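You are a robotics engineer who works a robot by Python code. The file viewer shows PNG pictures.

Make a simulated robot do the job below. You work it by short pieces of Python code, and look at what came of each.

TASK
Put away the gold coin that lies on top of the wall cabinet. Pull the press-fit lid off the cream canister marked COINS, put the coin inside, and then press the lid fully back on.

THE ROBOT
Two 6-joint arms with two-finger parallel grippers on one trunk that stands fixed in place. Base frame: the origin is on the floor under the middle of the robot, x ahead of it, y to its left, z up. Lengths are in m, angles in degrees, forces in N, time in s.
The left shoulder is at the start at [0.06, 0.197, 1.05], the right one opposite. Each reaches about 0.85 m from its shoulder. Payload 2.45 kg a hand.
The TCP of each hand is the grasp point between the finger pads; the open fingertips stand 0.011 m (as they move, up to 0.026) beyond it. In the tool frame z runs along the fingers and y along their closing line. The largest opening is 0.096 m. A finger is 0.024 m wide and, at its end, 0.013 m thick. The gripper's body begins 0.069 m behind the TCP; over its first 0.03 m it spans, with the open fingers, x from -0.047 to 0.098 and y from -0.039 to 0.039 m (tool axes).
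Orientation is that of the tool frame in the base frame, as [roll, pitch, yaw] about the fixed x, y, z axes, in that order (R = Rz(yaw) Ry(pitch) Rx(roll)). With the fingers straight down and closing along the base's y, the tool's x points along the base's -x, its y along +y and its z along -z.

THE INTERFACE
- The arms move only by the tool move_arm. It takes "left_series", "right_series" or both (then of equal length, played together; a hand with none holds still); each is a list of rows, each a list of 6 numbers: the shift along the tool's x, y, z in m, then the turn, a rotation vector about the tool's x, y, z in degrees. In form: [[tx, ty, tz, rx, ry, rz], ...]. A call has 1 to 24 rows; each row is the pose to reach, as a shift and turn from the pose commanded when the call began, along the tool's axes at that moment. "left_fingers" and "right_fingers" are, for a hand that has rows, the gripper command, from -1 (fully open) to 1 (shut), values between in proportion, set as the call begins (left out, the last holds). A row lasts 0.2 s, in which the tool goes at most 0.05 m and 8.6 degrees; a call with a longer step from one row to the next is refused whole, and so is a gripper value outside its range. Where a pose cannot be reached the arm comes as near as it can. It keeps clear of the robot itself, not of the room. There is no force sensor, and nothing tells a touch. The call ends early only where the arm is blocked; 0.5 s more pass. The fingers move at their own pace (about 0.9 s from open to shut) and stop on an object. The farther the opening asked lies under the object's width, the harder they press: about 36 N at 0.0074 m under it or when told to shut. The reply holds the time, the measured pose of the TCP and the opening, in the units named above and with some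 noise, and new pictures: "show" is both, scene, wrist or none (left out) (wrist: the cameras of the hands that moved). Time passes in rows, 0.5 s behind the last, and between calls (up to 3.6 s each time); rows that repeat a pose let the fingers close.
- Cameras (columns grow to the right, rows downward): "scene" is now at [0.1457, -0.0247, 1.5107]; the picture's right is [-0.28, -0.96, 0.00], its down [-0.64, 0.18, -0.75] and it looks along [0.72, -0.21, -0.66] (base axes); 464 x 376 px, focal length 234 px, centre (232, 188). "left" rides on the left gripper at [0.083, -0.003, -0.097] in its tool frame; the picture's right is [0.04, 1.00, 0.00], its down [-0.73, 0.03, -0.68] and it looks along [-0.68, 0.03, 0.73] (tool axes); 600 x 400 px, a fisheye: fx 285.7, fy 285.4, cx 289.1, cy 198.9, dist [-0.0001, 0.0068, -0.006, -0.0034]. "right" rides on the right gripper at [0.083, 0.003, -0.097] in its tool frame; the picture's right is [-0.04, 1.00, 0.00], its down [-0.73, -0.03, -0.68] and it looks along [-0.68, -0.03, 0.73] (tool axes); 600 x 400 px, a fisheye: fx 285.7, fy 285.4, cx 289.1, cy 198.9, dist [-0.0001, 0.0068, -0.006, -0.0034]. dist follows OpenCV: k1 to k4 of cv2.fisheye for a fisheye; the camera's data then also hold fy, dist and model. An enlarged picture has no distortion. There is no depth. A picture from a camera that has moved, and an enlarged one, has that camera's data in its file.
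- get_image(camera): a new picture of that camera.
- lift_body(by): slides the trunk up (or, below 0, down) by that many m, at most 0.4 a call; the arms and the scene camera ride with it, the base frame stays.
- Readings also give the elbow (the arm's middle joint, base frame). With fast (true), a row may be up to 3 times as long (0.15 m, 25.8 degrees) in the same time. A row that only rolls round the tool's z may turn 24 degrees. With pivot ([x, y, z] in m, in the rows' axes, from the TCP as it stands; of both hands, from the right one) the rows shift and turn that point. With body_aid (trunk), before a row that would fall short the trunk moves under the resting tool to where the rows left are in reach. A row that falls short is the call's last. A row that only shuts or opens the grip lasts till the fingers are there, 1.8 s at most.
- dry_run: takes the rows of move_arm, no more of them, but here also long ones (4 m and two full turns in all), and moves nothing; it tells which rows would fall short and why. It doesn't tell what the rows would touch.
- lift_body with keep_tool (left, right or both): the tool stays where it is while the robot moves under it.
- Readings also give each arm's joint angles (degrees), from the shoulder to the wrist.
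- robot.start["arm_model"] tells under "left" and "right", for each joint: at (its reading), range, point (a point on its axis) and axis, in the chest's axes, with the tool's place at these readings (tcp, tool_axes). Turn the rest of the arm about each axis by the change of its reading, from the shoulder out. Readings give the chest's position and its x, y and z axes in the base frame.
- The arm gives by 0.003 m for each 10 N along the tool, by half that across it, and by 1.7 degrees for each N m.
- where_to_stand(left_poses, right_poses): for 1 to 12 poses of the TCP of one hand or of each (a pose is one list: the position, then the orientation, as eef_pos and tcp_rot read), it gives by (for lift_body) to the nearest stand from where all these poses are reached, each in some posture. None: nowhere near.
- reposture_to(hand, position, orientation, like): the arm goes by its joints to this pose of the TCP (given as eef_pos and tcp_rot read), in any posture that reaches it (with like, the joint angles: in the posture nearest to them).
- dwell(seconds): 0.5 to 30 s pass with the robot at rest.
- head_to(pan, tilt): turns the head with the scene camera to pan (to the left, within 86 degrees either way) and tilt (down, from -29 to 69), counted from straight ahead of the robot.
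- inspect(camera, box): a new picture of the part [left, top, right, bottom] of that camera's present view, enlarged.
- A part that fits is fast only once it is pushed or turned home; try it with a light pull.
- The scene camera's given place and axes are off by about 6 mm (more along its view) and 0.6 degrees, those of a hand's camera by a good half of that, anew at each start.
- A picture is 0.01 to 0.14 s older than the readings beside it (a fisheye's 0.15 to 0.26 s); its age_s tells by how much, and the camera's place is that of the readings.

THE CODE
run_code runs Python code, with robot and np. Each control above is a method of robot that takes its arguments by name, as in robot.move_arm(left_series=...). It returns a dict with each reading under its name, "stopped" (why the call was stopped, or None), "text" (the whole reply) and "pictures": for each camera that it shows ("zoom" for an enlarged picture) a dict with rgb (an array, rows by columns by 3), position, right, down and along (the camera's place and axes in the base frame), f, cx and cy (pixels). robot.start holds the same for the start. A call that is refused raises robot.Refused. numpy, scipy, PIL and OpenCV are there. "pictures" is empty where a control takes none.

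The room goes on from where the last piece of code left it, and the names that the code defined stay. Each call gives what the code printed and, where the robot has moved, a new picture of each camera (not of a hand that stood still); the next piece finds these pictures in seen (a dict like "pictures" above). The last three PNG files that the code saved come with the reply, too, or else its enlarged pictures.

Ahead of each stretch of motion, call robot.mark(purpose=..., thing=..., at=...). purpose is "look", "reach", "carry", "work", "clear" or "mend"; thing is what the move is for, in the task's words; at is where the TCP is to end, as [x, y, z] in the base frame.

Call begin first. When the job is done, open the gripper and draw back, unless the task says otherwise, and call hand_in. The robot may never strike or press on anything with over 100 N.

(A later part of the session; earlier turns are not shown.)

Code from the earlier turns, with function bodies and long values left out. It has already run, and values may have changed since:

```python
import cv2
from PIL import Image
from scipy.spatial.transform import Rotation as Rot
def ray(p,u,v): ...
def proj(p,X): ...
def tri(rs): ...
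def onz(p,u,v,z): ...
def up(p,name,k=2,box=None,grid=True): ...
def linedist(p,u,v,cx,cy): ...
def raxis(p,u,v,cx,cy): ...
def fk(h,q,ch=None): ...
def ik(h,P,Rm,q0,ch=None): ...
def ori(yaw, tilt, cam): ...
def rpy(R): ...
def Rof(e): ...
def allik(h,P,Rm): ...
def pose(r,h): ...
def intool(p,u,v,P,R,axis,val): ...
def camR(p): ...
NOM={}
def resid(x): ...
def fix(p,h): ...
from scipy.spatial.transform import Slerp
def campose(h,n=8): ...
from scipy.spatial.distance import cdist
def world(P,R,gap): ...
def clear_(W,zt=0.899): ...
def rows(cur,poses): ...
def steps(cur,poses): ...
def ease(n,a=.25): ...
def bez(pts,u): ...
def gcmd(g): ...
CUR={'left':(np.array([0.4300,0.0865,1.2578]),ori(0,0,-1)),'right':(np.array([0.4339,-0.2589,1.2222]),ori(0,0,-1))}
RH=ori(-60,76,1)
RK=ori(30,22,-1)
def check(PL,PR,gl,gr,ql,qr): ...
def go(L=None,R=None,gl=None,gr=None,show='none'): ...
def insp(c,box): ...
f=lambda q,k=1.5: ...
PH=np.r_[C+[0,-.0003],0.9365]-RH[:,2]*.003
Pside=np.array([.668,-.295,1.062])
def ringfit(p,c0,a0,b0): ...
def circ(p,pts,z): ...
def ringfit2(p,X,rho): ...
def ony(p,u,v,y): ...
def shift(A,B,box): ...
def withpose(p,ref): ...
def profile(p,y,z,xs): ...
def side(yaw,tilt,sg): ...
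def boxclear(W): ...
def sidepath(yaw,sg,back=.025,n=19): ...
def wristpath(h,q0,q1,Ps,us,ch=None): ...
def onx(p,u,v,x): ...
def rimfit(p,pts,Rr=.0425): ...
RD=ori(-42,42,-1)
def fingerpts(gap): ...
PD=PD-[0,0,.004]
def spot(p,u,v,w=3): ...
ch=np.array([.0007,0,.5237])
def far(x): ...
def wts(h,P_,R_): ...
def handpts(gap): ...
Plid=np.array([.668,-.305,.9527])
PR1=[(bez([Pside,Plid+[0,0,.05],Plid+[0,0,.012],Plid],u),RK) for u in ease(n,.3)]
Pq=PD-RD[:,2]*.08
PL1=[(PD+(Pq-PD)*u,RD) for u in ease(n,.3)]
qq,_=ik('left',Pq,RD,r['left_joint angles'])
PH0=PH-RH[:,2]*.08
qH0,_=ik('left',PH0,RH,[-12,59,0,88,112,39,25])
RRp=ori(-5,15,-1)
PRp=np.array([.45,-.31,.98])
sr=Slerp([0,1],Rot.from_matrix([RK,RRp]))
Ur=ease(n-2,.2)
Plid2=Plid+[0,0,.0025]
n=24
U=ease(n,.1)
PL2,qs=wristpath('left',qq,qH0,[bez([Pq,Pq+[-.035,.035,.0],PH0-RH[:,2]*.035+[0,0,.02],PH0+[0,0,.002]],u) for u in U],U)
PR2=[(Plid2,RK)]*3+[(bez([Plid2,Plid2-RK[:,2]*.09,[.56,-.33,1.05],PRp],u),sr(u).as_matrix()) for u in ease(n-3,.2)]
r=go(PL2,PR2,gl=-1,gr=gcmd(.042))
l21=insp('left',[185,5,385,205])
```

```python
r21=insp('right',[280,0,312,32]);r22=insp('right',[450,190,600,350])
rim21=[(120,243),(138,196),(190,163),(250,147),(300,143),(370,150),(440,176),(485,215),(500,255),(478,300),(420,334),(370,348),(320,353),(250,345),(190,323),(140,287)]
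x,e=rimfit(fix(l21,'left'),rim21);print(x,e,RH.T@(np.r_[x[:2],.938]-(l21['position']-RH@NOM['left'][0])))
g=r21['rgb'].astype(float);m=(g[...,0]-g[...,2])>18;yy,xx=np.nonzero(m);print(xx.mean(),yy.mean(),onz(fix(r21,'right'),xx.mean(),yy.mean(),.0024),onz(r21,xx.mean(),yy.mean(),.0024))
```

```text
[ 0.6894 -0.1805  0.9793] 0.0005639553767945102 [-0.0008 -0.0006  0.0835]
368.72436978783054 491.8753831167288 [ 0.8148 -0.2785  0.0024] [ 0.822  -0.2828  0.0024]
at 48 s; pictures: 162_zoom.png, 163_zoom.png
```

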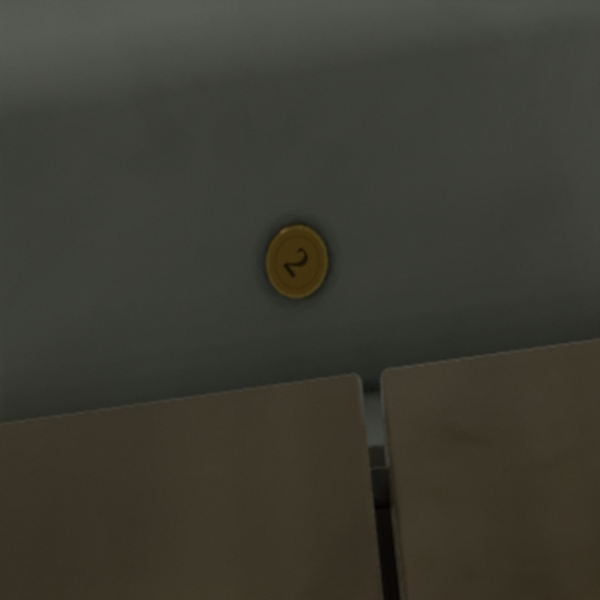

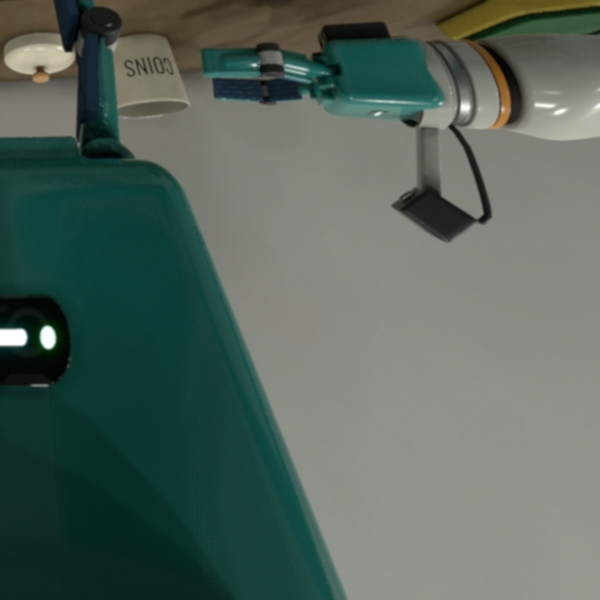

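```python
print(onz(fix(r21,'right'),297,261,.0024),onz(r21,297,261,.0024))
for yaw in (-60,-75,-90):
  for Cf in ((.46,-.12),(.46,-.17),(.48,-.14)):
    R_=ori(yaw,76,1);P_=np.r_[Cf,.05];q,e=ik('left',P_,R_,[0,80,0,70,140,70,20],ch);pts=fk('left',q,ch)[2]
    print(yaw,Cf,q.round(0),round(e,3),'elbow',pts[3].round(3),'wrist',pts[5].round(3),wts('left',P_,R_))
RLp=ori(-70,76,1);PLp=np.array([.45,-.09,.97]);print(ik('left',PLp,RLp,r['left_joint angles']))
```

```text
[ 0.7281 -0.3007  0.0024] [ 0.7346 -0.3051  0.0024]
-60 (0.46, -0.12) [  4. 111.   0.  77. 124.  63. -20.] 0.0 elbow [0.359 0.165 0.373] wrist [0.352 0.066 0.104] by: -0.5
-60 (0.46, -0.17) [ -5. 114.   0.  72. 132.  63. -17.] 0.0 elbow [0.349 0.115 0.373] wrist [0.352 0.016 0.104] by: None
-60 (0.48, -0.14) [  1. 113.   0.  71. 126.  61. -15.] 0.0 elbow [0.356 0.144 0.373] wrist [0.372 0.046 0.104] by: -0.5
-75 (0.46, -0.12) [  7. 110.   0.  68.  99.  56.  -4.] 0.0 elbow [0.359 0.18  0.372] wrist [0.404 0.088 0.104] by: -0.5
-75 (0.46, -0.17) [ -1. 114.   0.  63. 106.  56.  -2.] 0.0 elbow [0.352 0.135 0.369] wrist [0.404 0.038 0.104] by: None
-75 (0.48, -0.14) [  4. 113.   0.  60.  99.  55.   2.] 0.0 elbow [0.355 0.159 0.367] wrist [0.424 0.068 0.104] by: -0.5
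-90 (0.46, -0.12) [  7. 113.   0.  51.  73.  59.  18.] 0.0 elbow [0.351 0.174 0.358] wrist [0.46  0.095 0.104] by: None
-90 (0.46, -0.17) [  0. 118.   0.  45.  78.  58.  21.] 0.0 elbow [0.34  0.134 0.349] wrist [0.46  0.045 0.104] by: None
-90 (0.48, -0.14) [  4. 118.   0.  40.  72.  60.  26.] 0.0 elbow [0.339 0.151 0.342] wrist [0.48  0.075 0.104] by: None
(array([-12.7406,  42.2733,   0.    , 130.0902, 121.5253,  53.0637,
        -0.2392]), np.float64(2.3418773217056434e-14))
at 48 s; pictures: scene
```

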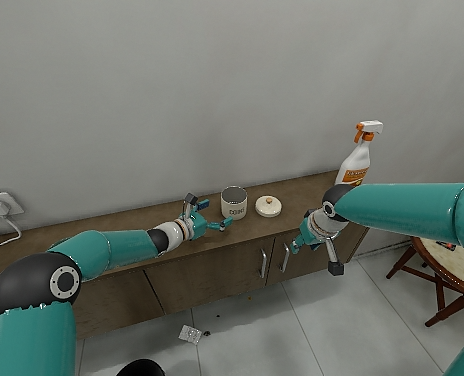

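```python
PH2=PH+[-.0002,.0004,.001]
a=CUR['left'][0]
r=go(L=[(bez([a,PH2-RH[:,2]*.04,PH2],u),RH) for u in ease(8,.35)])
assert r['stopped'] is None and np.linalg.norm(np.array(r['left_eef_pos'])-PH2)<.004
r=go(L=[CUR['left']],gl=1)
assert abs(r['left_finger_gap']-.085)<.002
held0=robot.get_image(camera='left')['pictures']['left']
sl=Slerp([0,1],Rot.from_matrix([RH,RLp]))
PL=[(bez([PH2,PH2+[0,0,.05],[.58,-.12,.985],PLp],u),sl(u).as_matrix()) for u in ease(16,.25)]
print(robot.dry_run(left_series=rows(CUR['left'],PL))['text'])
r=go(L=PL)
```

```text
stopped None t 49.9 chest [0.0006, -0.0001, 1.0489]
left [ 0.687  -0.1791  0.939 ] err [-0.9446 -0.6209  0.7742] rot [-0.04  0.06  0.01] gap 0.0954 [-17.0, 71.3, 0.0, 67.4, 107.2, 34.0, 35.8]
right [ 0.4506 -0.3095  0.9814] err [0.6 0.5 1.4] rot [ 0.29 -0.02  0.28] gap 0.042 [8.9, 9.5, 0.0, 118.7, -30.3, 36.8, 15.4]
stopped None t 51.4 chest [0.0007, -0.0001, 1.0489]
left [ 0.6872 -0.1789  0.9393] err [-0.7446 -0.4209  1.0742] rot [-0.06  0.1   0.11] gap 0.0844 [-17.0, 71.3, 0.0, 67.4, 107.2, 34.0, 35.9]
right [ 0.4506 -0.3095  0.9813] err [0.6 0.5 1.3] rot [ 0.29 -0.02  0.28] gap 0.042 [8.9, 9.5, 0.0, 118.7, -30.3, 36.8, 15.4]
every row is in reach
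stopped None t 55.1 chest [0.0006, -0.0001, 1.0489]
left [ 0.4511 -0.0902  0.9701] err [ 1.1 -0.2  0.1] rot [ 0.05 -0.14  0.08] gap 0.0844 [-12.9, 41.8, 0.0, 130.4, 121.8, 53.0, -0.4]
right [ 0.4505 -0.3095  0.9813] err [0.5 0.5 1.3] rot [ 0.29 -0.02  0.28] gap 0.042 [8.9, 9.5, 0.0, 118.7, -30.3, 36.8, 15.4]
at 55 s; pictures: scene, left
```

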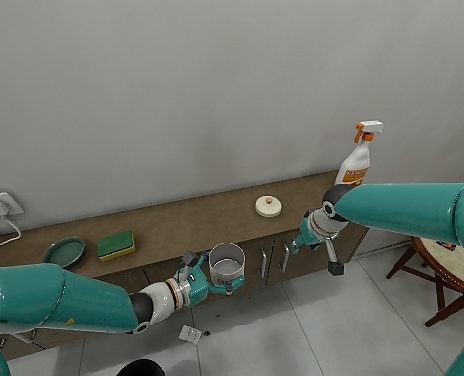

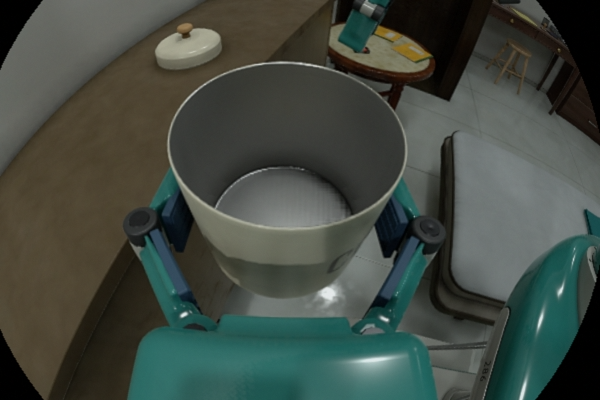

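```python
Lp=fix(seen['left'],'left')
for q in ((443,140),(432,305),(500,325)): print(onz(Lp,*q,0.0),onz(Lp,*q,.08))
Rp=fix(robot.get_image(camera='right')['pictures']['right'],'right');Sp=seen['scene']
print('handles',tri([ray(Rp,358,103),ray(Sp,264.5,254)]),tri([ray(Rp,277,105),ray(Sp,287.5,248)]),tri([ray(Rp,339,42),ray(Sp,262.5,277)]))
print('max x',world(*CUR['left'],.085)[:,0].max(),world(*CUR['right'],.042)[:,0].max(),'min z',world(*CUR['left'],.085)[:,2].min())
```

```text
[-0.0948 -1.487   0.    ] [-0.0559 -1.378   0.08  ]
[-0.0929 -0.4367  0.    ] [-0.0541 -0.4059  0.08  ]
[-0.4833 -0.4253  0.    ] [-0.4155 -0.3952  0.08  ]
handles (array([ 0.5311, -0.2485,  0.8324]), [0.0035, 0.0035]) (array([ 0.5292, -0.3302,  0.831 ]), [0.0063, 0.0063]) (array([ 0.5195, -0.2483,  0.7092]), [0.0005, 0.0005])
max x 0.5073119595754286 0.481134880074152 min z 0.9386460194105126
at 55 s; pictures: none, as the robot has not moved
```

```python
robot.mark(purpose='mend',thing='gold coin on the floor (lower the trunk to reach it)',at=[.45,-.31,.456])
z0=r['chest position'][2]
r=robot.lift_body(by=-.4);print(r['stopped'],r['chest position'],r['trunk travel left (down, up)'])
if r['stopped'] is None:
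    r=robot.lift_body(by=r['trunk travel left (down, up)'][0]);print(r['text'])
dz=r['chest position'][2]-z0;print(dz)
for h in CUR: CUR[h]=(CUR[h][0]+[0,0,dz],CUR[h][1]);print(h,(np.array(r[h+'_eef_pos'])-CUR[h][0])*1000)
```

```text
None [0.0015, 0.0008, 0.651] [-0.125, 0.465]
time_s: 62.5
left_eef_pos: [0.4494, -0.0897, 0.4462]
left_tcp_rot: [-179.4, -76.0, -70.6]
left_finger_gap: 0.0844
left_joint angles: [-12.9, 41.7, 0.0, 130.5, 121.7, 53.0, -0.3]
left_elbow: [0.3044, 0.2228, 0.7598]
right_eef_pos: [0.4496, -0.3108, 0.4568]
right_tcp_rot: [179.7, 15.0, 175.2]
right_finger_gap: 0.042
right_joint angles: [8.9, 9.5, 0.0, 118.7, -30.3, 36.8, 15.3]
right_elbow: [0.1475, -0.3224, 0.8258]
trunk travel left (down, up): [0.0, 0.59]
chest position: [0.0005, 0.0011, 0.5238]
chest axes: [[1.0, 0.0, -0.0007], [0.0, 1.0, 0.0001], [0.0007, -0.0001, 1.0]]
head pan, tilt: [-16.2, 41.4]
-0.5250999999999999
left [-0.6  0.3  1.3]
right [-0.4 -0.8  1.9]
at 63 s; pictures: scene, right, left
```

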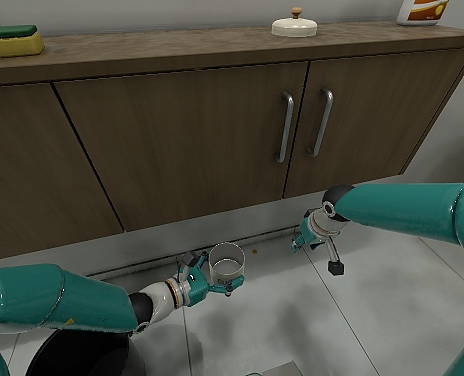

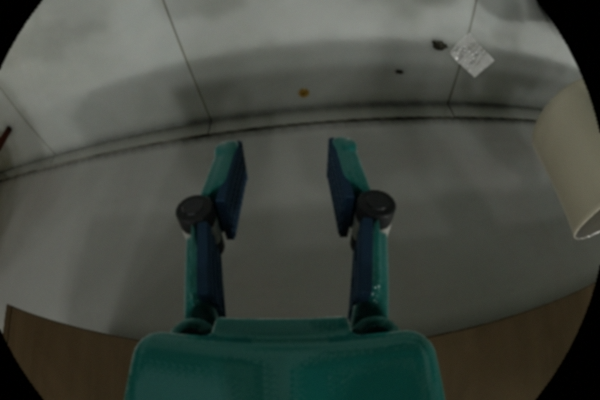

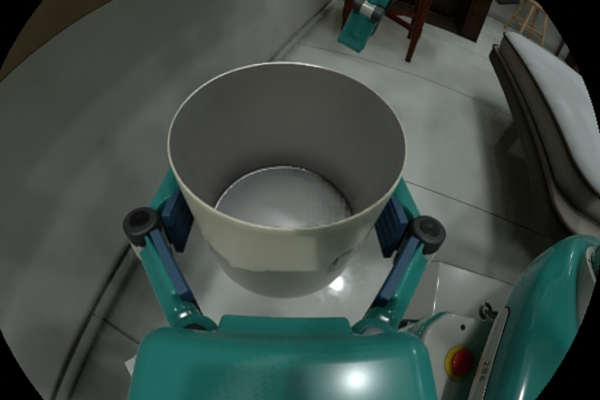

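```python
r23=insp('right',[287,76,321,110]);s23=insp('scene',[244,241,264,261])
def gold(p,thr=25):
    g=p['rgb'].astype(float);m=((g[...,0]-g[...,2])>thr).astype(np.uint8);m=cv2.morphologyEx(m,cv2.MORPH_CLOSE,np.ones((9,9),np.uint8))
    cs,_=cv2.findContours(m,cv2.RETR_EXTERNAL,cv2.CHAIN_APPROX_NONE);c=max(cs,key=cv2.contourArea);(u,v),ax,an=cv2.fitEllipse(c);return u,v,ax
u,v,ax=gold(r23);print(u,v,ax,onz(fix(r23,'right'),u,v,.0012),onz(r23,u,v,.0012))
u,v,ax=gold(s23);print(u,v,ax,onz(s23,u,v,.0012))
print('base front',onz(seen['scene'],295,362,.05),onz(seen['scene'],295,362,.15))
CT=np.array([.0111,0,.0247]);COF=np.array([.730,-.302])
ch=np.array([.0005,.0005,.5238])
for tl in (40,43,46):
    R_=ori(-9,tl,-1);P_=np.r_[COF,.001]-R_@CT;q,e=ik('right',P_,R_,[22,104,0,38,0,-12,-24],ch);print(tl,q.round(1),e,world(P_,R_,0.)[:,2].min(),np.sort(world(P_,R_,0.)[np.abs(handpts(0.)[:,0])>.06,2])[0])
RF=ori(-9,43,-1);PF0=np.r_[COF,.028]-RF@CT-[.008,0,0]
qa,_=ik('right',*CUR['right'],r['right_joint angles'],ch);qb,e=ik('right',PF0,RF,[22,100,0,45,0,-12,-24],ch);print(qa,qb,e)
CH=ch
n=20;U=ease(n,.25);a=CUR['right'][0]
PR,qs=wristpath('right',qa,qb,[bez([a,a+[.03,0,-.18],PF0+[-.07,0,.08],PF0],u) for u in U],U)
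for (P_,R_),q in zip(PR,qs):
    pts=fk('right',q)[2];W=world(P_,R_,0.02)
    arm=np.array([pts[3]*(1-t)+pts[5]*t for t in np.linspace(0,1,12)]+[pts[1]*(1-t)+pts[3]*t for t in np.linspace(0,1,12)])
    cab=lambda X:np.hypot(np.maximum(.555-X[:,0],0),np.maximum(.51-X[:,2],0)).min()
    print(P_.round(3),q[[0,1,3,4,5,6]].round(0),R_[:,2].round(2),'cab',cab(W).round(3),(cab(arm)-.065).round(3),'floor',W[:,2].min().round(3),'L',cdist(np.r_[W,arm],np.array([[.45,-.093,z] for z in (.41,.45,.49)])).min().round(3))
print(steps(CUR['right'],PR))
print(robot.dry_run(right_series=rows(CUR['right'],PR+[(np.r_[COF,.0]-RF@CT,RF)]))['text'])
```

```text
297.23663330078125 305.7946472167969 (78.65800476074219, 89.52769470214844) [ 0.7339 -0.3021  0.0012] [ 0.7385 -0.3052  0.0012]
243.06631469726562 194.64588928222656 (70.80753326416016, 81.0391845703125) [ 0.7371 -0.3117  0.0012]
base front [ 0.277  -0.2782  0.05  ] [ 0.2629 -0.2511  0.15  ]
40 [  20.   106.7    0.    22.1  125.5   -8.4 -147. ] 6.89345319725611e-13 0.0002683675683813787 0.027644743242153668
43 [ 20.5 104.5   0.   29.1  62.9  -6.  -84.6] 3.6093440847536354e-14 0.00024001217822666038 0.02050113617495354
46 [ 21.  103.8   0.   32.9  23.9  -9.5 -46.1] 1.6531548604010055e-13 0.0002137398618653162 0.013304077849005232
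[  8.9694   9.9829   0.     118.9621 -31.3599  36.3049  16.5148] [ 19.8359  94.5453   0.      47.1035  28.6677 -12.2499 -49.577 ] 1.6616997467265004e-13
[ 0.451 -0.31   0.451] [  9.  11. 119. -31.  36.  16.] [ 0.25 -0.02 -0.97] cab 0.073 0.096 floor 0.423 L 0.174
[ 0.453 -0.31   0.441] [ 10.  12. 118. -30.  35.  15.] [ 0.24 -0.   -0.97] cab 0.069 0.091 floor 0.412 L 0.174
[ 0.457 -0.31   0.423] [ 12.  15. 118. -28.  33.  13.] [ 0.23  0.03 -0.97] cab 0.064 0.083 floor 0.394 L 0.173
[ 0.464 -0.31   0.399] [ 14.  19. 116. -25.  31.   9.] [ 0.21  0.06 -0.98] cab 0.055 0.073 floor 0.369 L 0.174
[ 0.475 -0.309  0.368] [ 16.  24. 114. -21.  28.   5.] [ 0.2   0.1  -0.97] cab 0.05 0.059 floor 0.338 L 0.177
[ 0.49  -0.309  0.336] [ 18.  30. 111. -17.  25.   1.] [ 0.2   0.14 -0.97] cab 0.049 0.045 floor 0.304 L 0.178
[ 0.507 -0.308  0.304] [ 20.  36. 108. -13.  22.  -3.] [ 0.22  0.17 -0.96] cab 0.046 0.032 floor 0.272 L 0.183
[ 0.526 -0.307  0.274] [ 21.  41. 104.  -9.  19.  -8.] [ 0.25  0.19 -0.95] cab 0.039 0.023 floor 0.241 L 0.191
[ 0.546 -0.306  0.245] [ 22.  47. 100.  -5.  15. -12.] [ 0.28  0.2  -0.94] cab 0.036 0.027 floor 0.212 L 0.199
[ 0.567 -0.305  0.217] [ 22.  52.  95.  -1.  12. -17.] [ 0.32  0.19 -0.93] cab 0.044 0.036 floor 0.184 L 0.206
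[ 0.588 -0.304  0.19 ] [ 22.  58.  90.   3.   9. -21.] [ 0.37  0.18 -0.91] cab 0.065 0.043 floor 0.157 L 0.209
[ 0.61  -0.303  0.165] [ 22.  63.  85.   7.   6. -25.] [ 0.42  0.16 -0.9 ] cab 0.09 0.051 floor 0.132 L 0.208
[ 0.631 -0.303  0.142] [ 22.  68.  80.  11.   2. -30.] [ 0.46  0.13 -0.88] cab 0.117 0.059 floor 0.109 L 0.205
[ 0.652 -0.302  0.119] [ 22.  74.  74.  15.  -1. -34.] [ 0.51  0.09 -0.85] cab 0.143 0.068 floor 0.088 L 0.206
[ 0.672 -0.301  0.099] [ 21.  79.  67.  19.  -4. -39.] [ 0.56  0.04 -0.83] cab 0.169 0.08 floor 0.068 L 0.209
[ 0.688 -0.301  0.081] [ 21.  84.  61.  22.  -7. -43.] [ 0.6  -0.01 -0.8 ] cab 0.191 0.094 floor 0.052 L 0.213
[ 0.7   -0.301  0.069] [ 20.  89.  55.  25.  -9. -46.] [ 0.63 -0.05 -0.77] cab 0.209 0.106 floor 0.04 L 0.204
[ 0.708 -0.301  0.06 ] [ 20.  92.  51.  27. -11. -48.] [ 0.66 -0.08 -0.75] cab 0.222 0.116 floor 0.032 L 0.197
[ 0.712 -0.301  0.055] [ 20.  94.  48.  28. -12. -49.] [ 0.67 -0.1  -0.74] cab 0.229 0.124 floor 0.028 L 0.194
[ 0.713 -0.301  0.054] [ 20.  95.  47.  29. -12. -50.] [ 0.67 -0.11 -0.73] cab 0.232 0.126 floor 0.026 L 0.193
(np.float64(0.03593219803471251), np.float64(4.196534306374248))
every row is in reach
at 63 s; pictures: scene, 184_zoom.png, 185_zoom.png
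```

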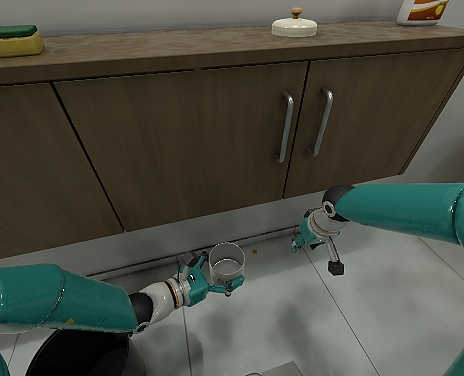

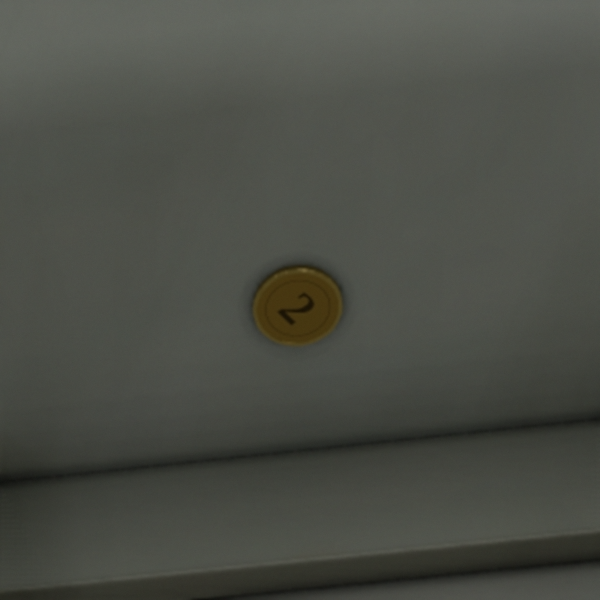

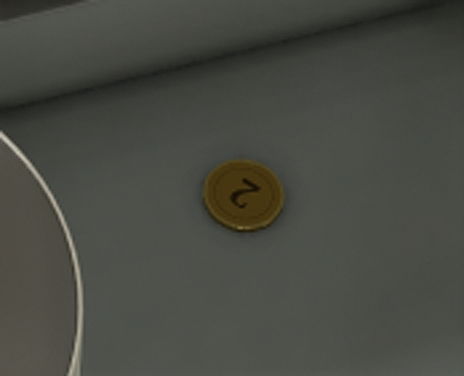

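```python
COF=np.array([.734,-.303]);RF=ori(-9,46,-1);PF0=np.r_[COF,.028]-RF@CT-[.006,0,0]
qb,e=ik('right',PF0,RF,[20,96,0,45,20,-14,-42]);print(qb,e)
n=22;U=ease(n,.22)
Ps=[bez([a,a+[.0,0,-.26],PF0+[-.10,0,.06],PF0],u) for u in U]
PR,qs=wristpath('right',qa,qb,Ps,U);PR[-1]=(PF0,RF)
def cab(X): return np.hypot(np.maximum(.555-X[:,0],0),np.maximum(.51-X[:,2],0)).min()
def armpts(h,q):
    pts=fk(h,q)[2];return np.array([pts[3]*(1-t)+pts[5]*t for t in np.linspace(0,1,12)]+[pts[1]*(1-t)+pts[3]*t for t in np.linspace(0,1,12)])
print(min(cab(world(*p_,.02)) for p_ in PR),min(cab(armpts('right',q)) for q in qs)-.065,min(world(*p_,.02)[:,2].min() for p_ in PR),steps(CUR['right'],PR))
t_=robot.dry_run(right_series=rows(CUR['right'],PR+[(np.r_[COF,-.001]-RF@CT,RF)]))['text'];print(t_)
if 'every row' in t_:
    robot.mark(purpose='mend',thing='gold coin on the floor (reach to drag it nearer)',at=(np.r_[COF,.002]-RF@CT).round(4).tolist())
    r=go(R=PR,gr=gcmd(.003))
    r24=insp('right',[220,40,360,180]);s24=insp('scene',[234,232,274,272])
```

```text
[ 20.2126  95.8076   0.      46.1195  17.9431 -14.5634 -39.3549] 3.3052112323034613e-15
0.052318317291972415 0.03971157502752036 0.02644953829809852 (np.float64(0.03633035877003823), np.float64(4.332388004957207))
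every row is in reach
stopped None t 67.9 chest [0.0007, 0.0011, 0.5238]
left [ 0.449  -0.0902  0.4455] err [-1.  -0.2  0.6] rot [ 0.02 -0.07 -0.11] gap 0.0844 [-12.8, 41.8, 0.0, 130.5, 121.8, 53.0, -0.4]
right [ 0.7184 -0.3004  0.0563] err [0.3332 1.0267 3.1573] rot [-0.09  0.32 -0.04] gap 0.0018 [19.9, 94.9, 0.0, 47.3, 19.3, -14.8, -40.5]
at 68 s; pictures: scene, right, 190_zoom.png, 191_zoom.png
```

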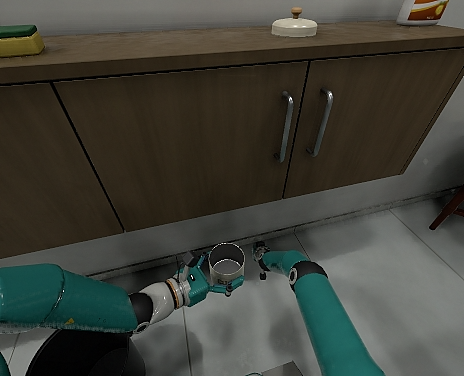

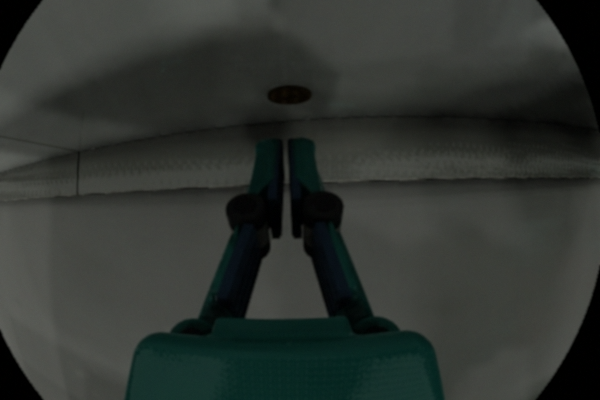

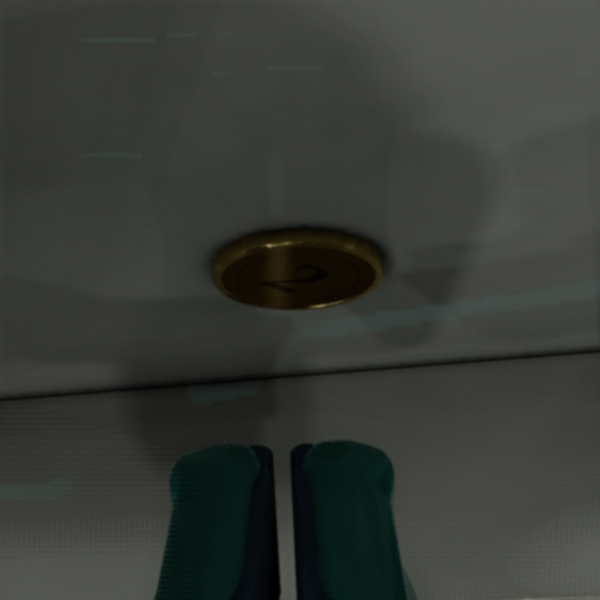

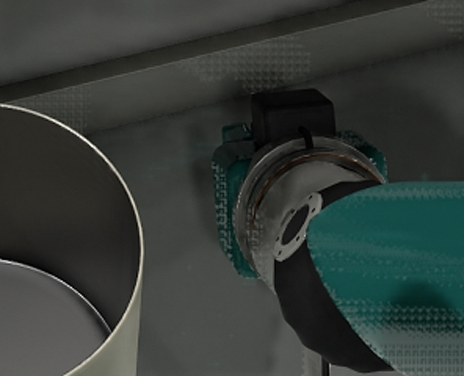

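```python
A=fix(r24,'right');P,R=pose(r,'right');Rt=camR(r24)@NOM['right'][1].T;Pc=r24['position']-Rt@NOM['right'][0]
for z in (0,.0012,.0024,.004):
    print(z,onz(A,299,275.5,z),np.linalg.norm(onz(A,212.5,277,z)-onz(A,384.5,271,z)))
print('tcp by cam',Pc,'edge',Pc+Rt@CT,'by reading',P+R@CT,'cmd',CUR['right'][0]+RF@CT)
o_,d_=ray(A,283,443);t=np.linalg.norm(Pc+Rt@CT-o_);print('seen edge',o_+d_*t)
```

```text
0 [ 0.7441 -0.3016 -0.    ] 0.024646100341712104
0.0012 [ 0.7413 -0.3012  0.0012] 0.024168041150887488
0.0024 [ 0.7384 -0.3007  0.0024] 0.023689981960062927
0.004 [ 0.7346 -0.3     0.004 ] 0.023052569705630105
tcp by cam [ 0.7187 -0.3002  0.0544] edge [ 0.7285 -0.3019  0.0292] by reading [ 0.7282 -0.302   0.0311] cmd [ 0.728 -0.303  0.028]
seen edge [ 0.7283 -0.3016  0.0281]
at 68 s; pictures: none, as the robot has not moved
```

```python
E0=CUR['right'][0]+RF@CT
E1=E0+[.0075,.0012,-.0285];print(E1)
dirn=np.array([.51-.738,-.26+.3007,0]);LEN=np.linalg.norm(dirn);dirn/=LEN
def dragpose(sd,dz=0):
    R_=ori(-9,46-26*sd/LEN,-1);return (E1+dirn*sd+[0,0,dz]-R_@CT,R_)
PR=[(E0+(E1-E0)*[min(1,1.4*u),min(1,1.4*u),u]-RF@CT,RF) for u in (.15,.45,.72,.9,1)]
print(robot.dry_run(right_series=rows(CUR['right'],PR+[dragpose(sd) for sd in np.linspace(.02,LEN,14)]))['text'])
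robot.mark(purpose='mend',thing='gold coin on the floor (drag it out from under the cabinet)',at=dragpose(LEN)[0].round(4).tolist())
r=go(R=PR+[dragpose(.03*u) for u in ease(5,.4)])
r25=insp('right',[220,80,360,220])
```

```text
[ 0.7355 -0.3018 -0.0005]
every row is in reach
stopped None t 70.4 chest [0.0005, 0.0011, 0.5238]
left [ 0.4489 -0.0902  0.4457] err [-1.1 -0.2  0.8] rot [ 0.03 -0.09 -0.01] gap 0.0844 [-12.8, 41.8, 0.0, 130.5, 121.8, 53.0, -0.4]
right [ 0.6981 -0.2956  0.0274] err [ 0.5903 -0.4114  2.2099] rot [-0.01 -0.07 -0.  ] gap 0.0018 [20.7, 97.2, 0.0, 47.0, 22.6, -14.2, -43.9]
at 70 s; pictures: scene, right, 195_zoom.png
```

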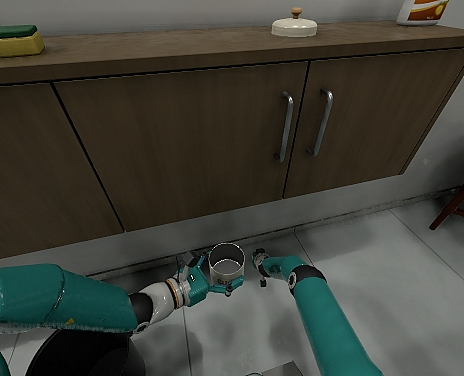

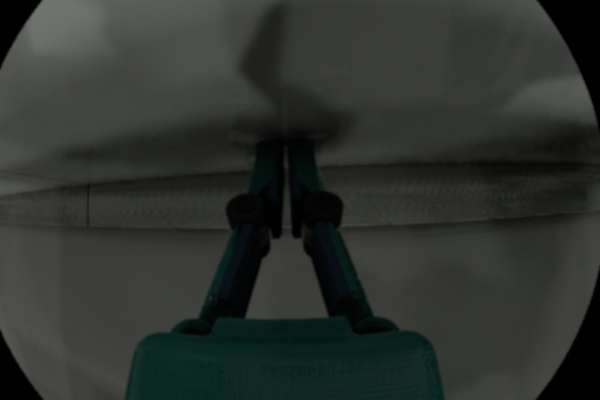

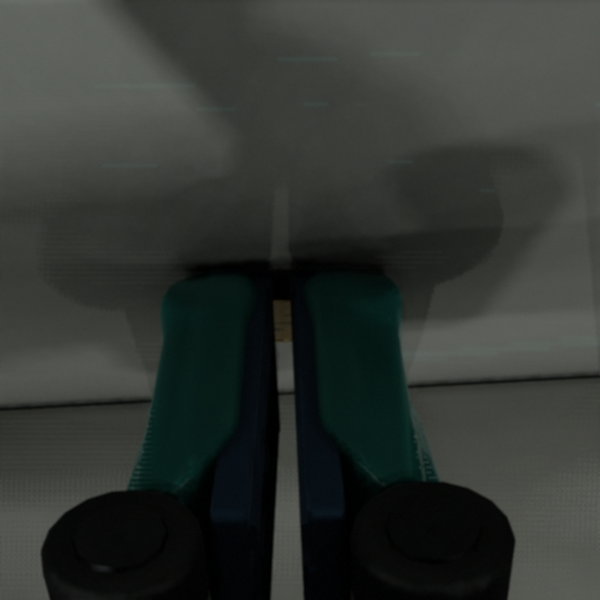

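```python
r26=insp('right',[262,122,312,172]);r26b=np.clip(r26['rgb'].astype(float)*3,0,255).astype(np.uint8);Image.fromarray(r26b).save('a.png')
A=fix(r25,'right');Rt=camR(r25)@NOM['right'][1].T;Pc=r25['position']-Rt@NOM['right'][0]
print('far',onz(A,284,342,.0024),'near',onz(A,283,300,.0024),'edge',Pc+Rt@CT,'cam',A['position'])
o_,d_=ray(A,283,274);t=np.linalg.norm(Pc+Rt@CT-o_);print('seen edge',o_+d_*t)
print('baseboard',onz(A,285,393,0),onz(fix(r24,'right'),285,376,0))
s26=insp('scene',[244,240,274,270])
```

```text
far [ 0.7379 -0.3028  0.0024] near [ 0.716  -0.2986  0.0024] edge [ 0.7075 -0.2971  0.0022] cam [ 0.5782 -0.272   0.0419]
seen edge [ 0.7074 -0.2969  0.0017]
baseboard [ 0.788  -0.3126  0.    ] [ 0.7887 -0.3124  0.    ]
at 70 s; pictures: a.png
```

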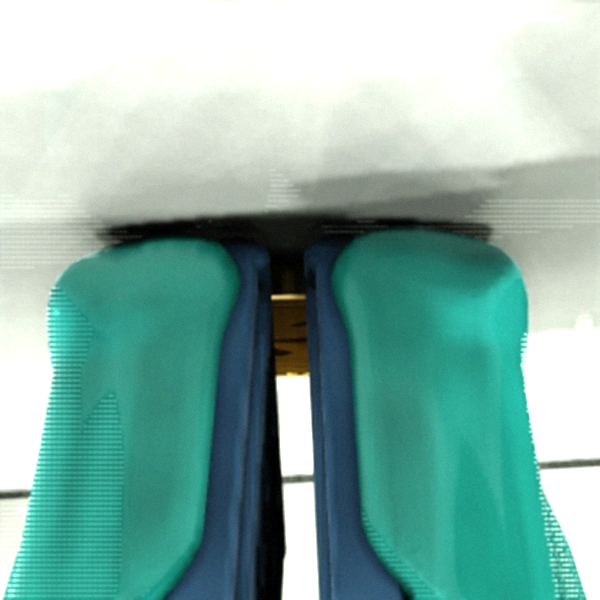

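```python
E0=CUR['right'][0]+CUR['right'][1]@CT
E1=np.array([.7275,-.3005,-.0035])
dirn=np.array([.51-.727,-.26+.3007,0]);LEN=np.linalg.norm(dirn);dirn/=LEN
def dragpose(sd,dz=0):
    R_=ori(-9,45-25*sd/LEN,-1);return (E1+dirn*sd+[0,0,dz]-R_@CT,R_)
R45=ori(-9,45,-1);R44=ori(-9,44,-1)
PR=[(E0+[0,0,.005]-CUR['right'][1]@CT,CUR['right'][1]),((E0+E1)/2*[1,1,0]+[0,0,.006]-R44@CT,R44),(E1*[1,1,0]+[-.001,0,.005]-R45@CT,R45),(E1*[1,1,0]+[0,0,.001]-R45@CT,R45),dragpose(0),dragpose(0)]
r=go(R=PR+[dragpose(.03*u) for u in ease(6,.4)])
def bright(p,name,k=3): Image.fromarray(np.clip(p['rgb'].astype(float)*k,0,255).astype(np.uint8)).save(name)
r27=insp('right',[250,110,324,184]);bright(r27,'a.png',2.5)
```

```text
stopped None t 72.9 chest [0.0003, 0.0012, 0.5238]
left [ 0.4488 -0.0902  0.4458] err [-1.2 -0.2  0.9] rot [ 0.04 -0.11  0.09] gap 0.0844 [-12.8, 41.8, 0.0, 130.5, 121.8, 53.0, -0.4]
right [ 0.695  -0.2939  0.0288] err [ 4.9859 -0.1974  6.4602] rot [-0.21 -0.87 -0.07] gap 0.0 [20.7, 96.3, 0.0, 49.1, 21.2, -15.1, -42.5]
at 73 s; pictures: scene, right, a.png
```

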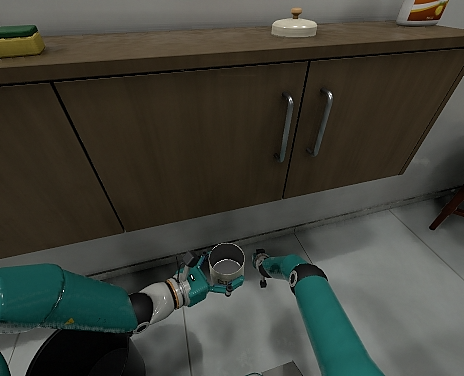

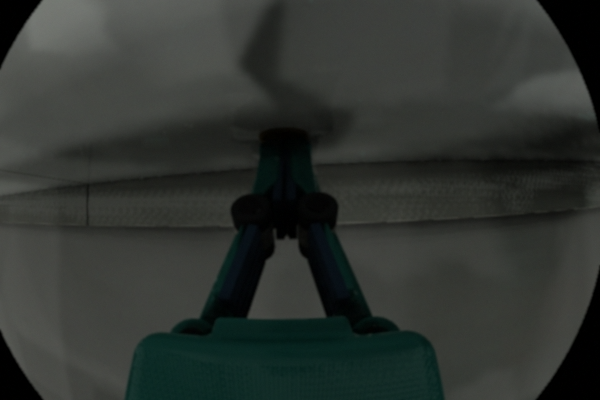

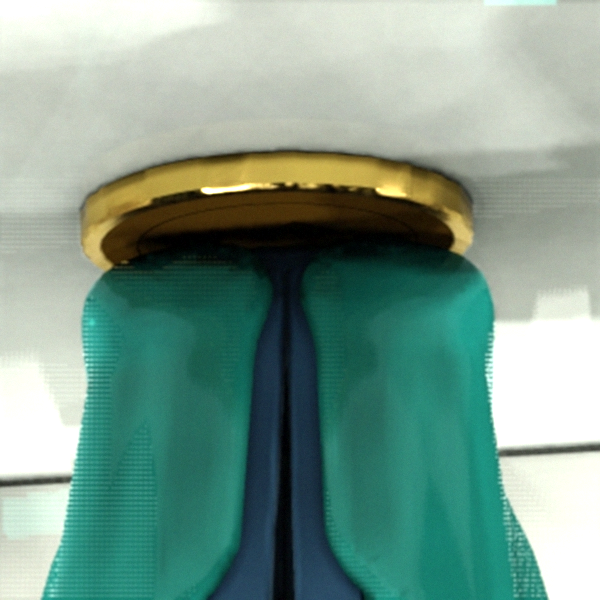

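```python
PR=[dragpose(.03+(LEN-.03)*u,.0007*u) for u in ease(16,.25)]
q=r['right_joint angles']
for p_ in PR[3::4]:
    q,e=ik('right',*p_,q);print(q.round(0),e.round(4),(cab(armpts('right',q))-.065).round(3))
r=go(R=PR)
r28=insp('right',[250,110,324,184]);bright(r28,'a.png',2)
```

```text
[ 21.  92.   0.  60.  23. -18. -44.] 0.0 0.129
[ 21.  86.   0.  76.  26. -22. -46.] 0.0 0.116
[ 21.  82.   0.  88.  31. -23. -48.] 0.0 0.114
[ 22.  80.   0.  93.  33. -24. -50.] 0.0 0.114
stopped None t 76.5 chest [0.0004, 0.0012, 0.5238]
left [ 0.4488 -0.0902  0.4458] err [-1.2 -0.2  0.9] rot [ 0.04 -0.11  0.09] gap 0.0844 [-12.8, 41.8, 0.0, 130.5, 121.8, 53.0, -0.4]
right [ 0.5162 -0.2593  0.0275] err [3.7417 0.8102 3.2932] rot [-0.09 -0.59 -0.2 ] gap 0.0023 [21.2, 79.7, 0.0, 93.4, 32.3, -24.7, -48.7]
at 77 s; pictures: scene, right, a.png
```

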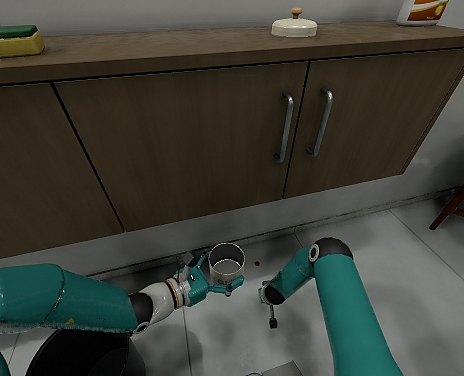

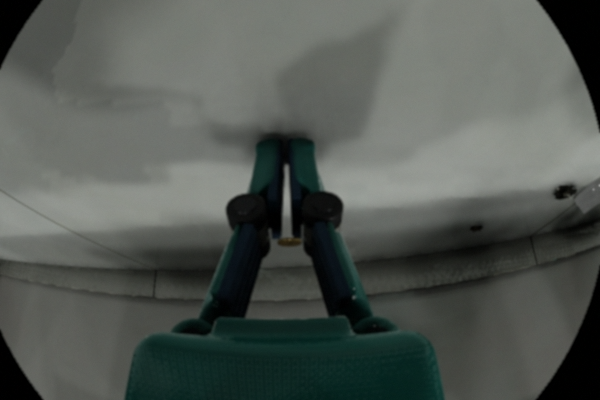

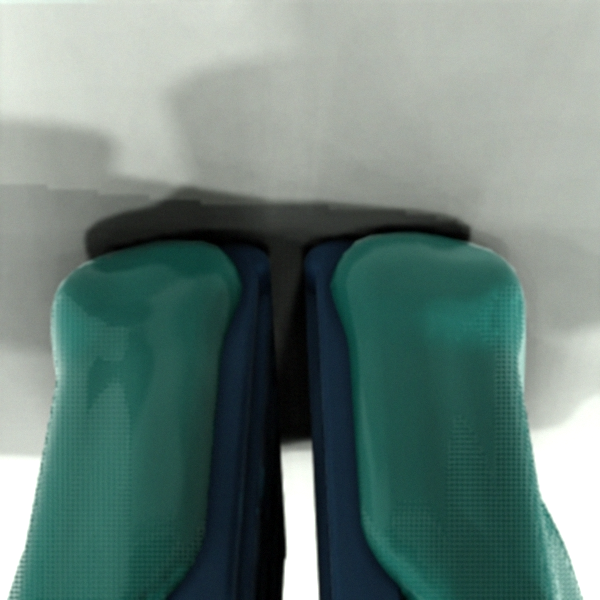

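```python
r29=insp('right',[268,222,308,262]);s29=insp('scene',[247,253,267,273]);bright(r29,'a.png',2);bright(s29,'b.png',2)
print(onz(seen['scene'],257,263.3,.0012))
```

```text
[ 0.6742 -0.2998  0.0012]
at 77 s; pictures: a.png, b.png
```

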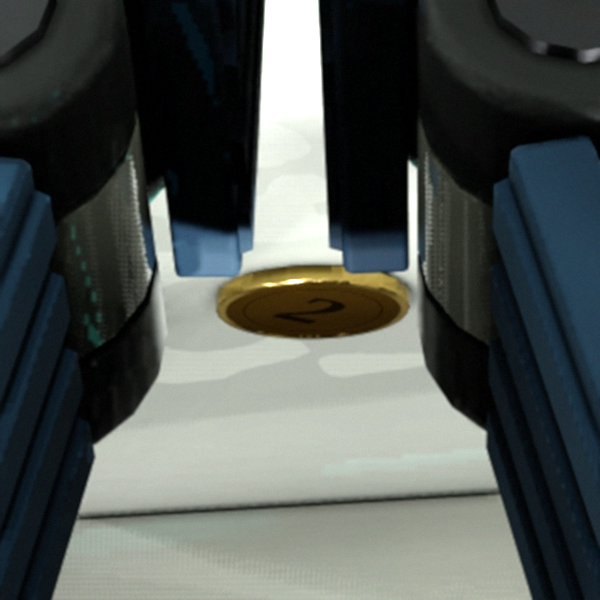

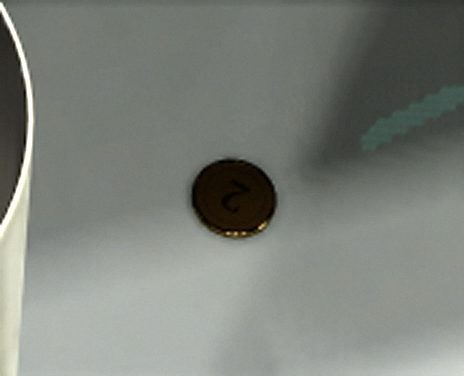

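```python
A=fix(r29,'right');print(onz(s29,234,196,.0024),onz(A,313,307,.0024),np.linalg.norm(onz(A,216,305,.0024)-onz(A,410,298,.0024)))
cn=onz(s29,234,196,.0024)[:2]+[.001,.0105];print(cn)
E0=CUR['right'][0]+CUR['right'][1]@CT
dirn=np.array([.515-cn[0],-.262-cn[1],0]);LEN=np.linalg.norm(dirn);dirn/=LEN
E1=np.r_[cn,-.0020]-dirn*.018+[0,-.0005,0]
def hookpose(sd,dz=0):
    R_=ori(-9,34-12*sd/LEN,-1);return (E1+dirn*sd+[0,0,dz]-R_@CT,R_)
PR=[]
for u in ease(11,.3):
    R_=ori(-9,20+14*u,-1);PR.append((bez([E0,E0+[0,0,.025],E1+[0,0,.03],E1+[.004,0,.028],E1],u)-R_@CT,R_))
print([(p_[0]+p_[1]@CT).round(3).tolist() for p_ in PR])
PR+=[hookpose(.035*u) for u in ease(7,.3)]
t_=robot.dry_run(right_series=rows(CUR['right'],PR))['text'];print(t_)
if 'every row' in t_:
    r=go(R=PR,gr=gcmd(.008))
    r30=insp('right',[250,105,324,179]);bright(r30,'a.png',2.2)
```

```text
[ 0.6724 -0.2997  0.0024] [ 0.6617 -0.288   0.0024] 0.023018470009930923
[ 0.6734 -0.2892]
[[0.511, -0.26, -0.001], [0.516, -0.261, 0.004], [0.537, -0.265, 0.011], [0.576, -0.272, 0.018], [0.617, -0.279, 0.022], [0.652, -0.285, 0.022], [0.677, -0.29, 0.019], [0.689, -0.292, 0.013], [0.692, -0.293, 0.006], [0.691, -0.293, 0.0], [0.691, -0.293, -0.002]]
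every row is in reach
stopped None t 80.4 chest [0.0004, 0.0012, 0.5238]
left [ 0.4489 -0.0902  0.4457] err [-1.1 -0.2  0.8] rot [ 0.03 -0.09 -0.01] gap 0.0844 [-12.8, 41.8, 0.0, 130.5, 121.8, 53.0, -0.4]
right [ 0.6564 -0.289   0.0289] err [ 3.0644 -2.7498  4.0333] rot [-0.03 -0.21  0.1 ] gap 0.0079 [19.8, 90.1, 0.0, 59.2, 52.3, -12.4, -71.7]
at 80 s; pictures: scene, right, a.png
```

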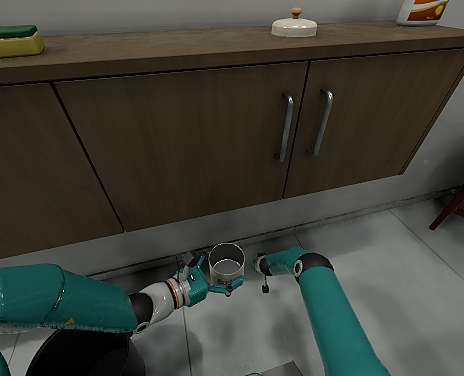

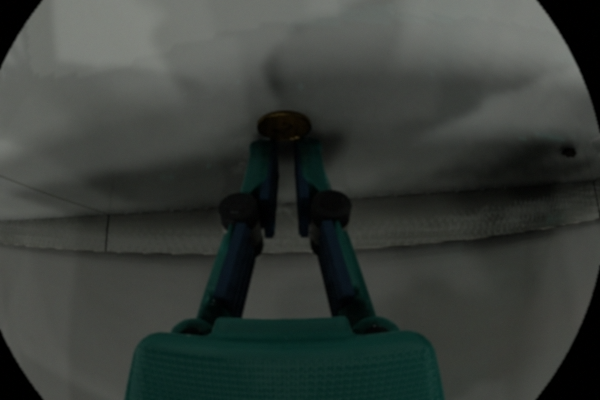

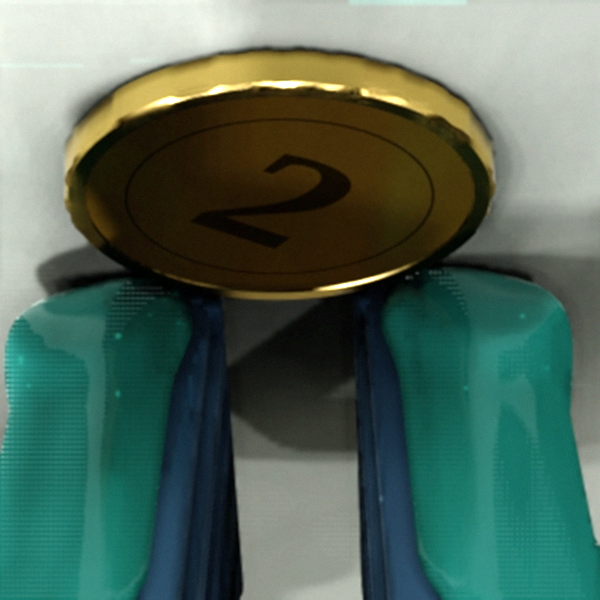

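```python
PR=[hookpose(.035+(LEN+.008-.035)*u,.0003) for u in ease(20,.15)]
r=go(R=PR)
r31=insp('right',[250,100,324,174]);bright(r31,'a.png',1.8)
```

```text
stopped None t 84.7 chest [0.0004, 0.0011, 0.5238]
left [ 0.4489 -0.0902  0.4458] err [-1.1 -0.2  0.9] rot [ 0.03 -0.09 -0.01] gap 0.0844 [-12.8, 41.8, 0.0, 130.5, 121.8, 53.0, -0.4]
right [ 0.5271 -0.265   0.028 ] err [ 0.939  -0.6043  2.6527] rot [ 0.05 -0.31  0.14] gap 0.0083 [21.4, 79.9, 0.0, 91.2, 32.1, -23.6, -49.5]
at 85 s; pictures: scene, right, a.png
```

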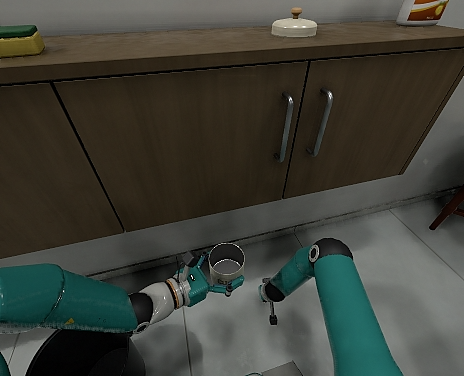

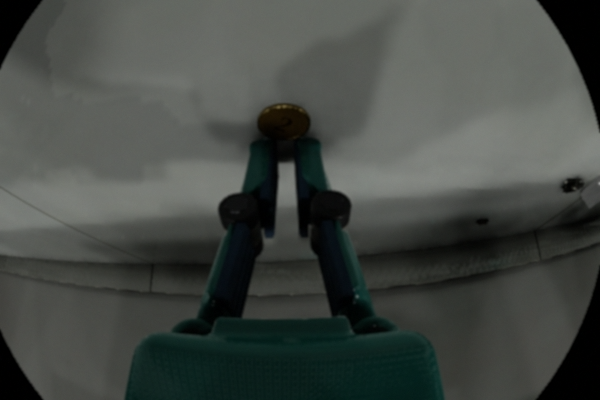

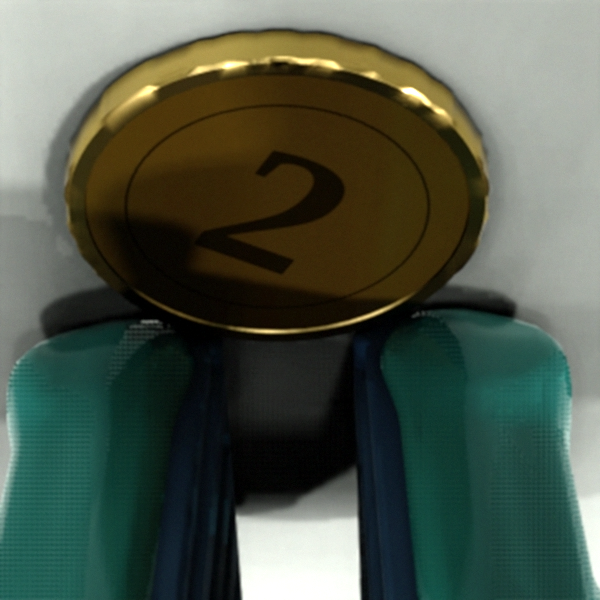

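```python
A=fix(r31,'right');cn=onz(A,279,205,.0024);print(cn,np.linalg.norm(onz(A,65,203,.0024)-onz(A,490,203,.0024)))
CF=np.array([.475,-.140]);RLf=ori(-62,76,1);PLf=np.r_[CF,.075]-RLf[:,2]*.003
ql,e=ik('left',PLf,RLf,[0,108,0,75,125,62,-15]);print('left',ql.round(0),e)
arm=armpts('left',ql);binr=np.array([[.40+.118*np.cos(t),.305+.118*np.sin(t),z] for t in np.radians(np.arange(0,360,5)) for z in (.28,.2,.1)])
print('bin',cdist(arm,binr).min()-.06)
for hdg in (0,15,25):
    R_=ori(hdg,0,-1)
    print(hdg,allik('right',np.r_[cn[:2],.026],R_),allik('right',np.r_[cn[:2],.16],R_),allik('right',np.r_[CF,.145],R_),cdist(world(np.r_[CF,.14],R_,.03),world(PLf,RLf,.085)).min().round(4))
```

```text
[ 0.5134 -0.2621  0.0024] 0.023712236901981057
left [ -0. 108.   0.  79. 125.  62. -17.] 7.043506925046454e-13
bin 0.017233244065444117
0 [[19.0, 82.0, 0.0, 75.0, -51.0, 25.0, 28.0]] [[14.0, 61.0, 0.0, 93.0, -45.0, 28.0, 27.0], [14.0, 61.0, 0.0, 93.0, 135.0, -28.0, -153.0]] [[0.0, 66.0, 0.0, 102.0, -60.0, 23.0, 58.0], [0.0, 66.0, 0.0, 102.0, 120.0, -23.0, -122.0]] 0.0224
15 [[19.0, 82.0, 0.0, 75.0, -51.0, 25.0, 13.0], [19.0, 82.0, 0.0, 75.0, 129.0, -25.0, -167.0]] [[14.0, 61.0, 0.0, 93.0, -45.0, 28.0, 12.0], [14.0, 61.0, 0.0, 93.0, 135.0, -28.0, -168.0]] [[0.0, 66.0, 0.0, 102.0, -60.0, 23.0, 43.0], [0.0, 66.0, 0.0, 102.0, 120.0, -23.0, -137.0]] 0.023
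25 [[19.0, 82.0, 0.0, 75.0, -51.0, 25.0, 3.0]] [[14.0, 61.0, 0.0, 93.0, -45.0, 28.0, 2.0]] [[0.0, 66.0, 0.0, 102.0, 120.0, -23.0, -147.0], [0.0, 66.0, 0.0, 102.0, -60.0, 23.0, 33.0]] 0.0259
at 85 s; pictures: none, as the robot has not moved
```

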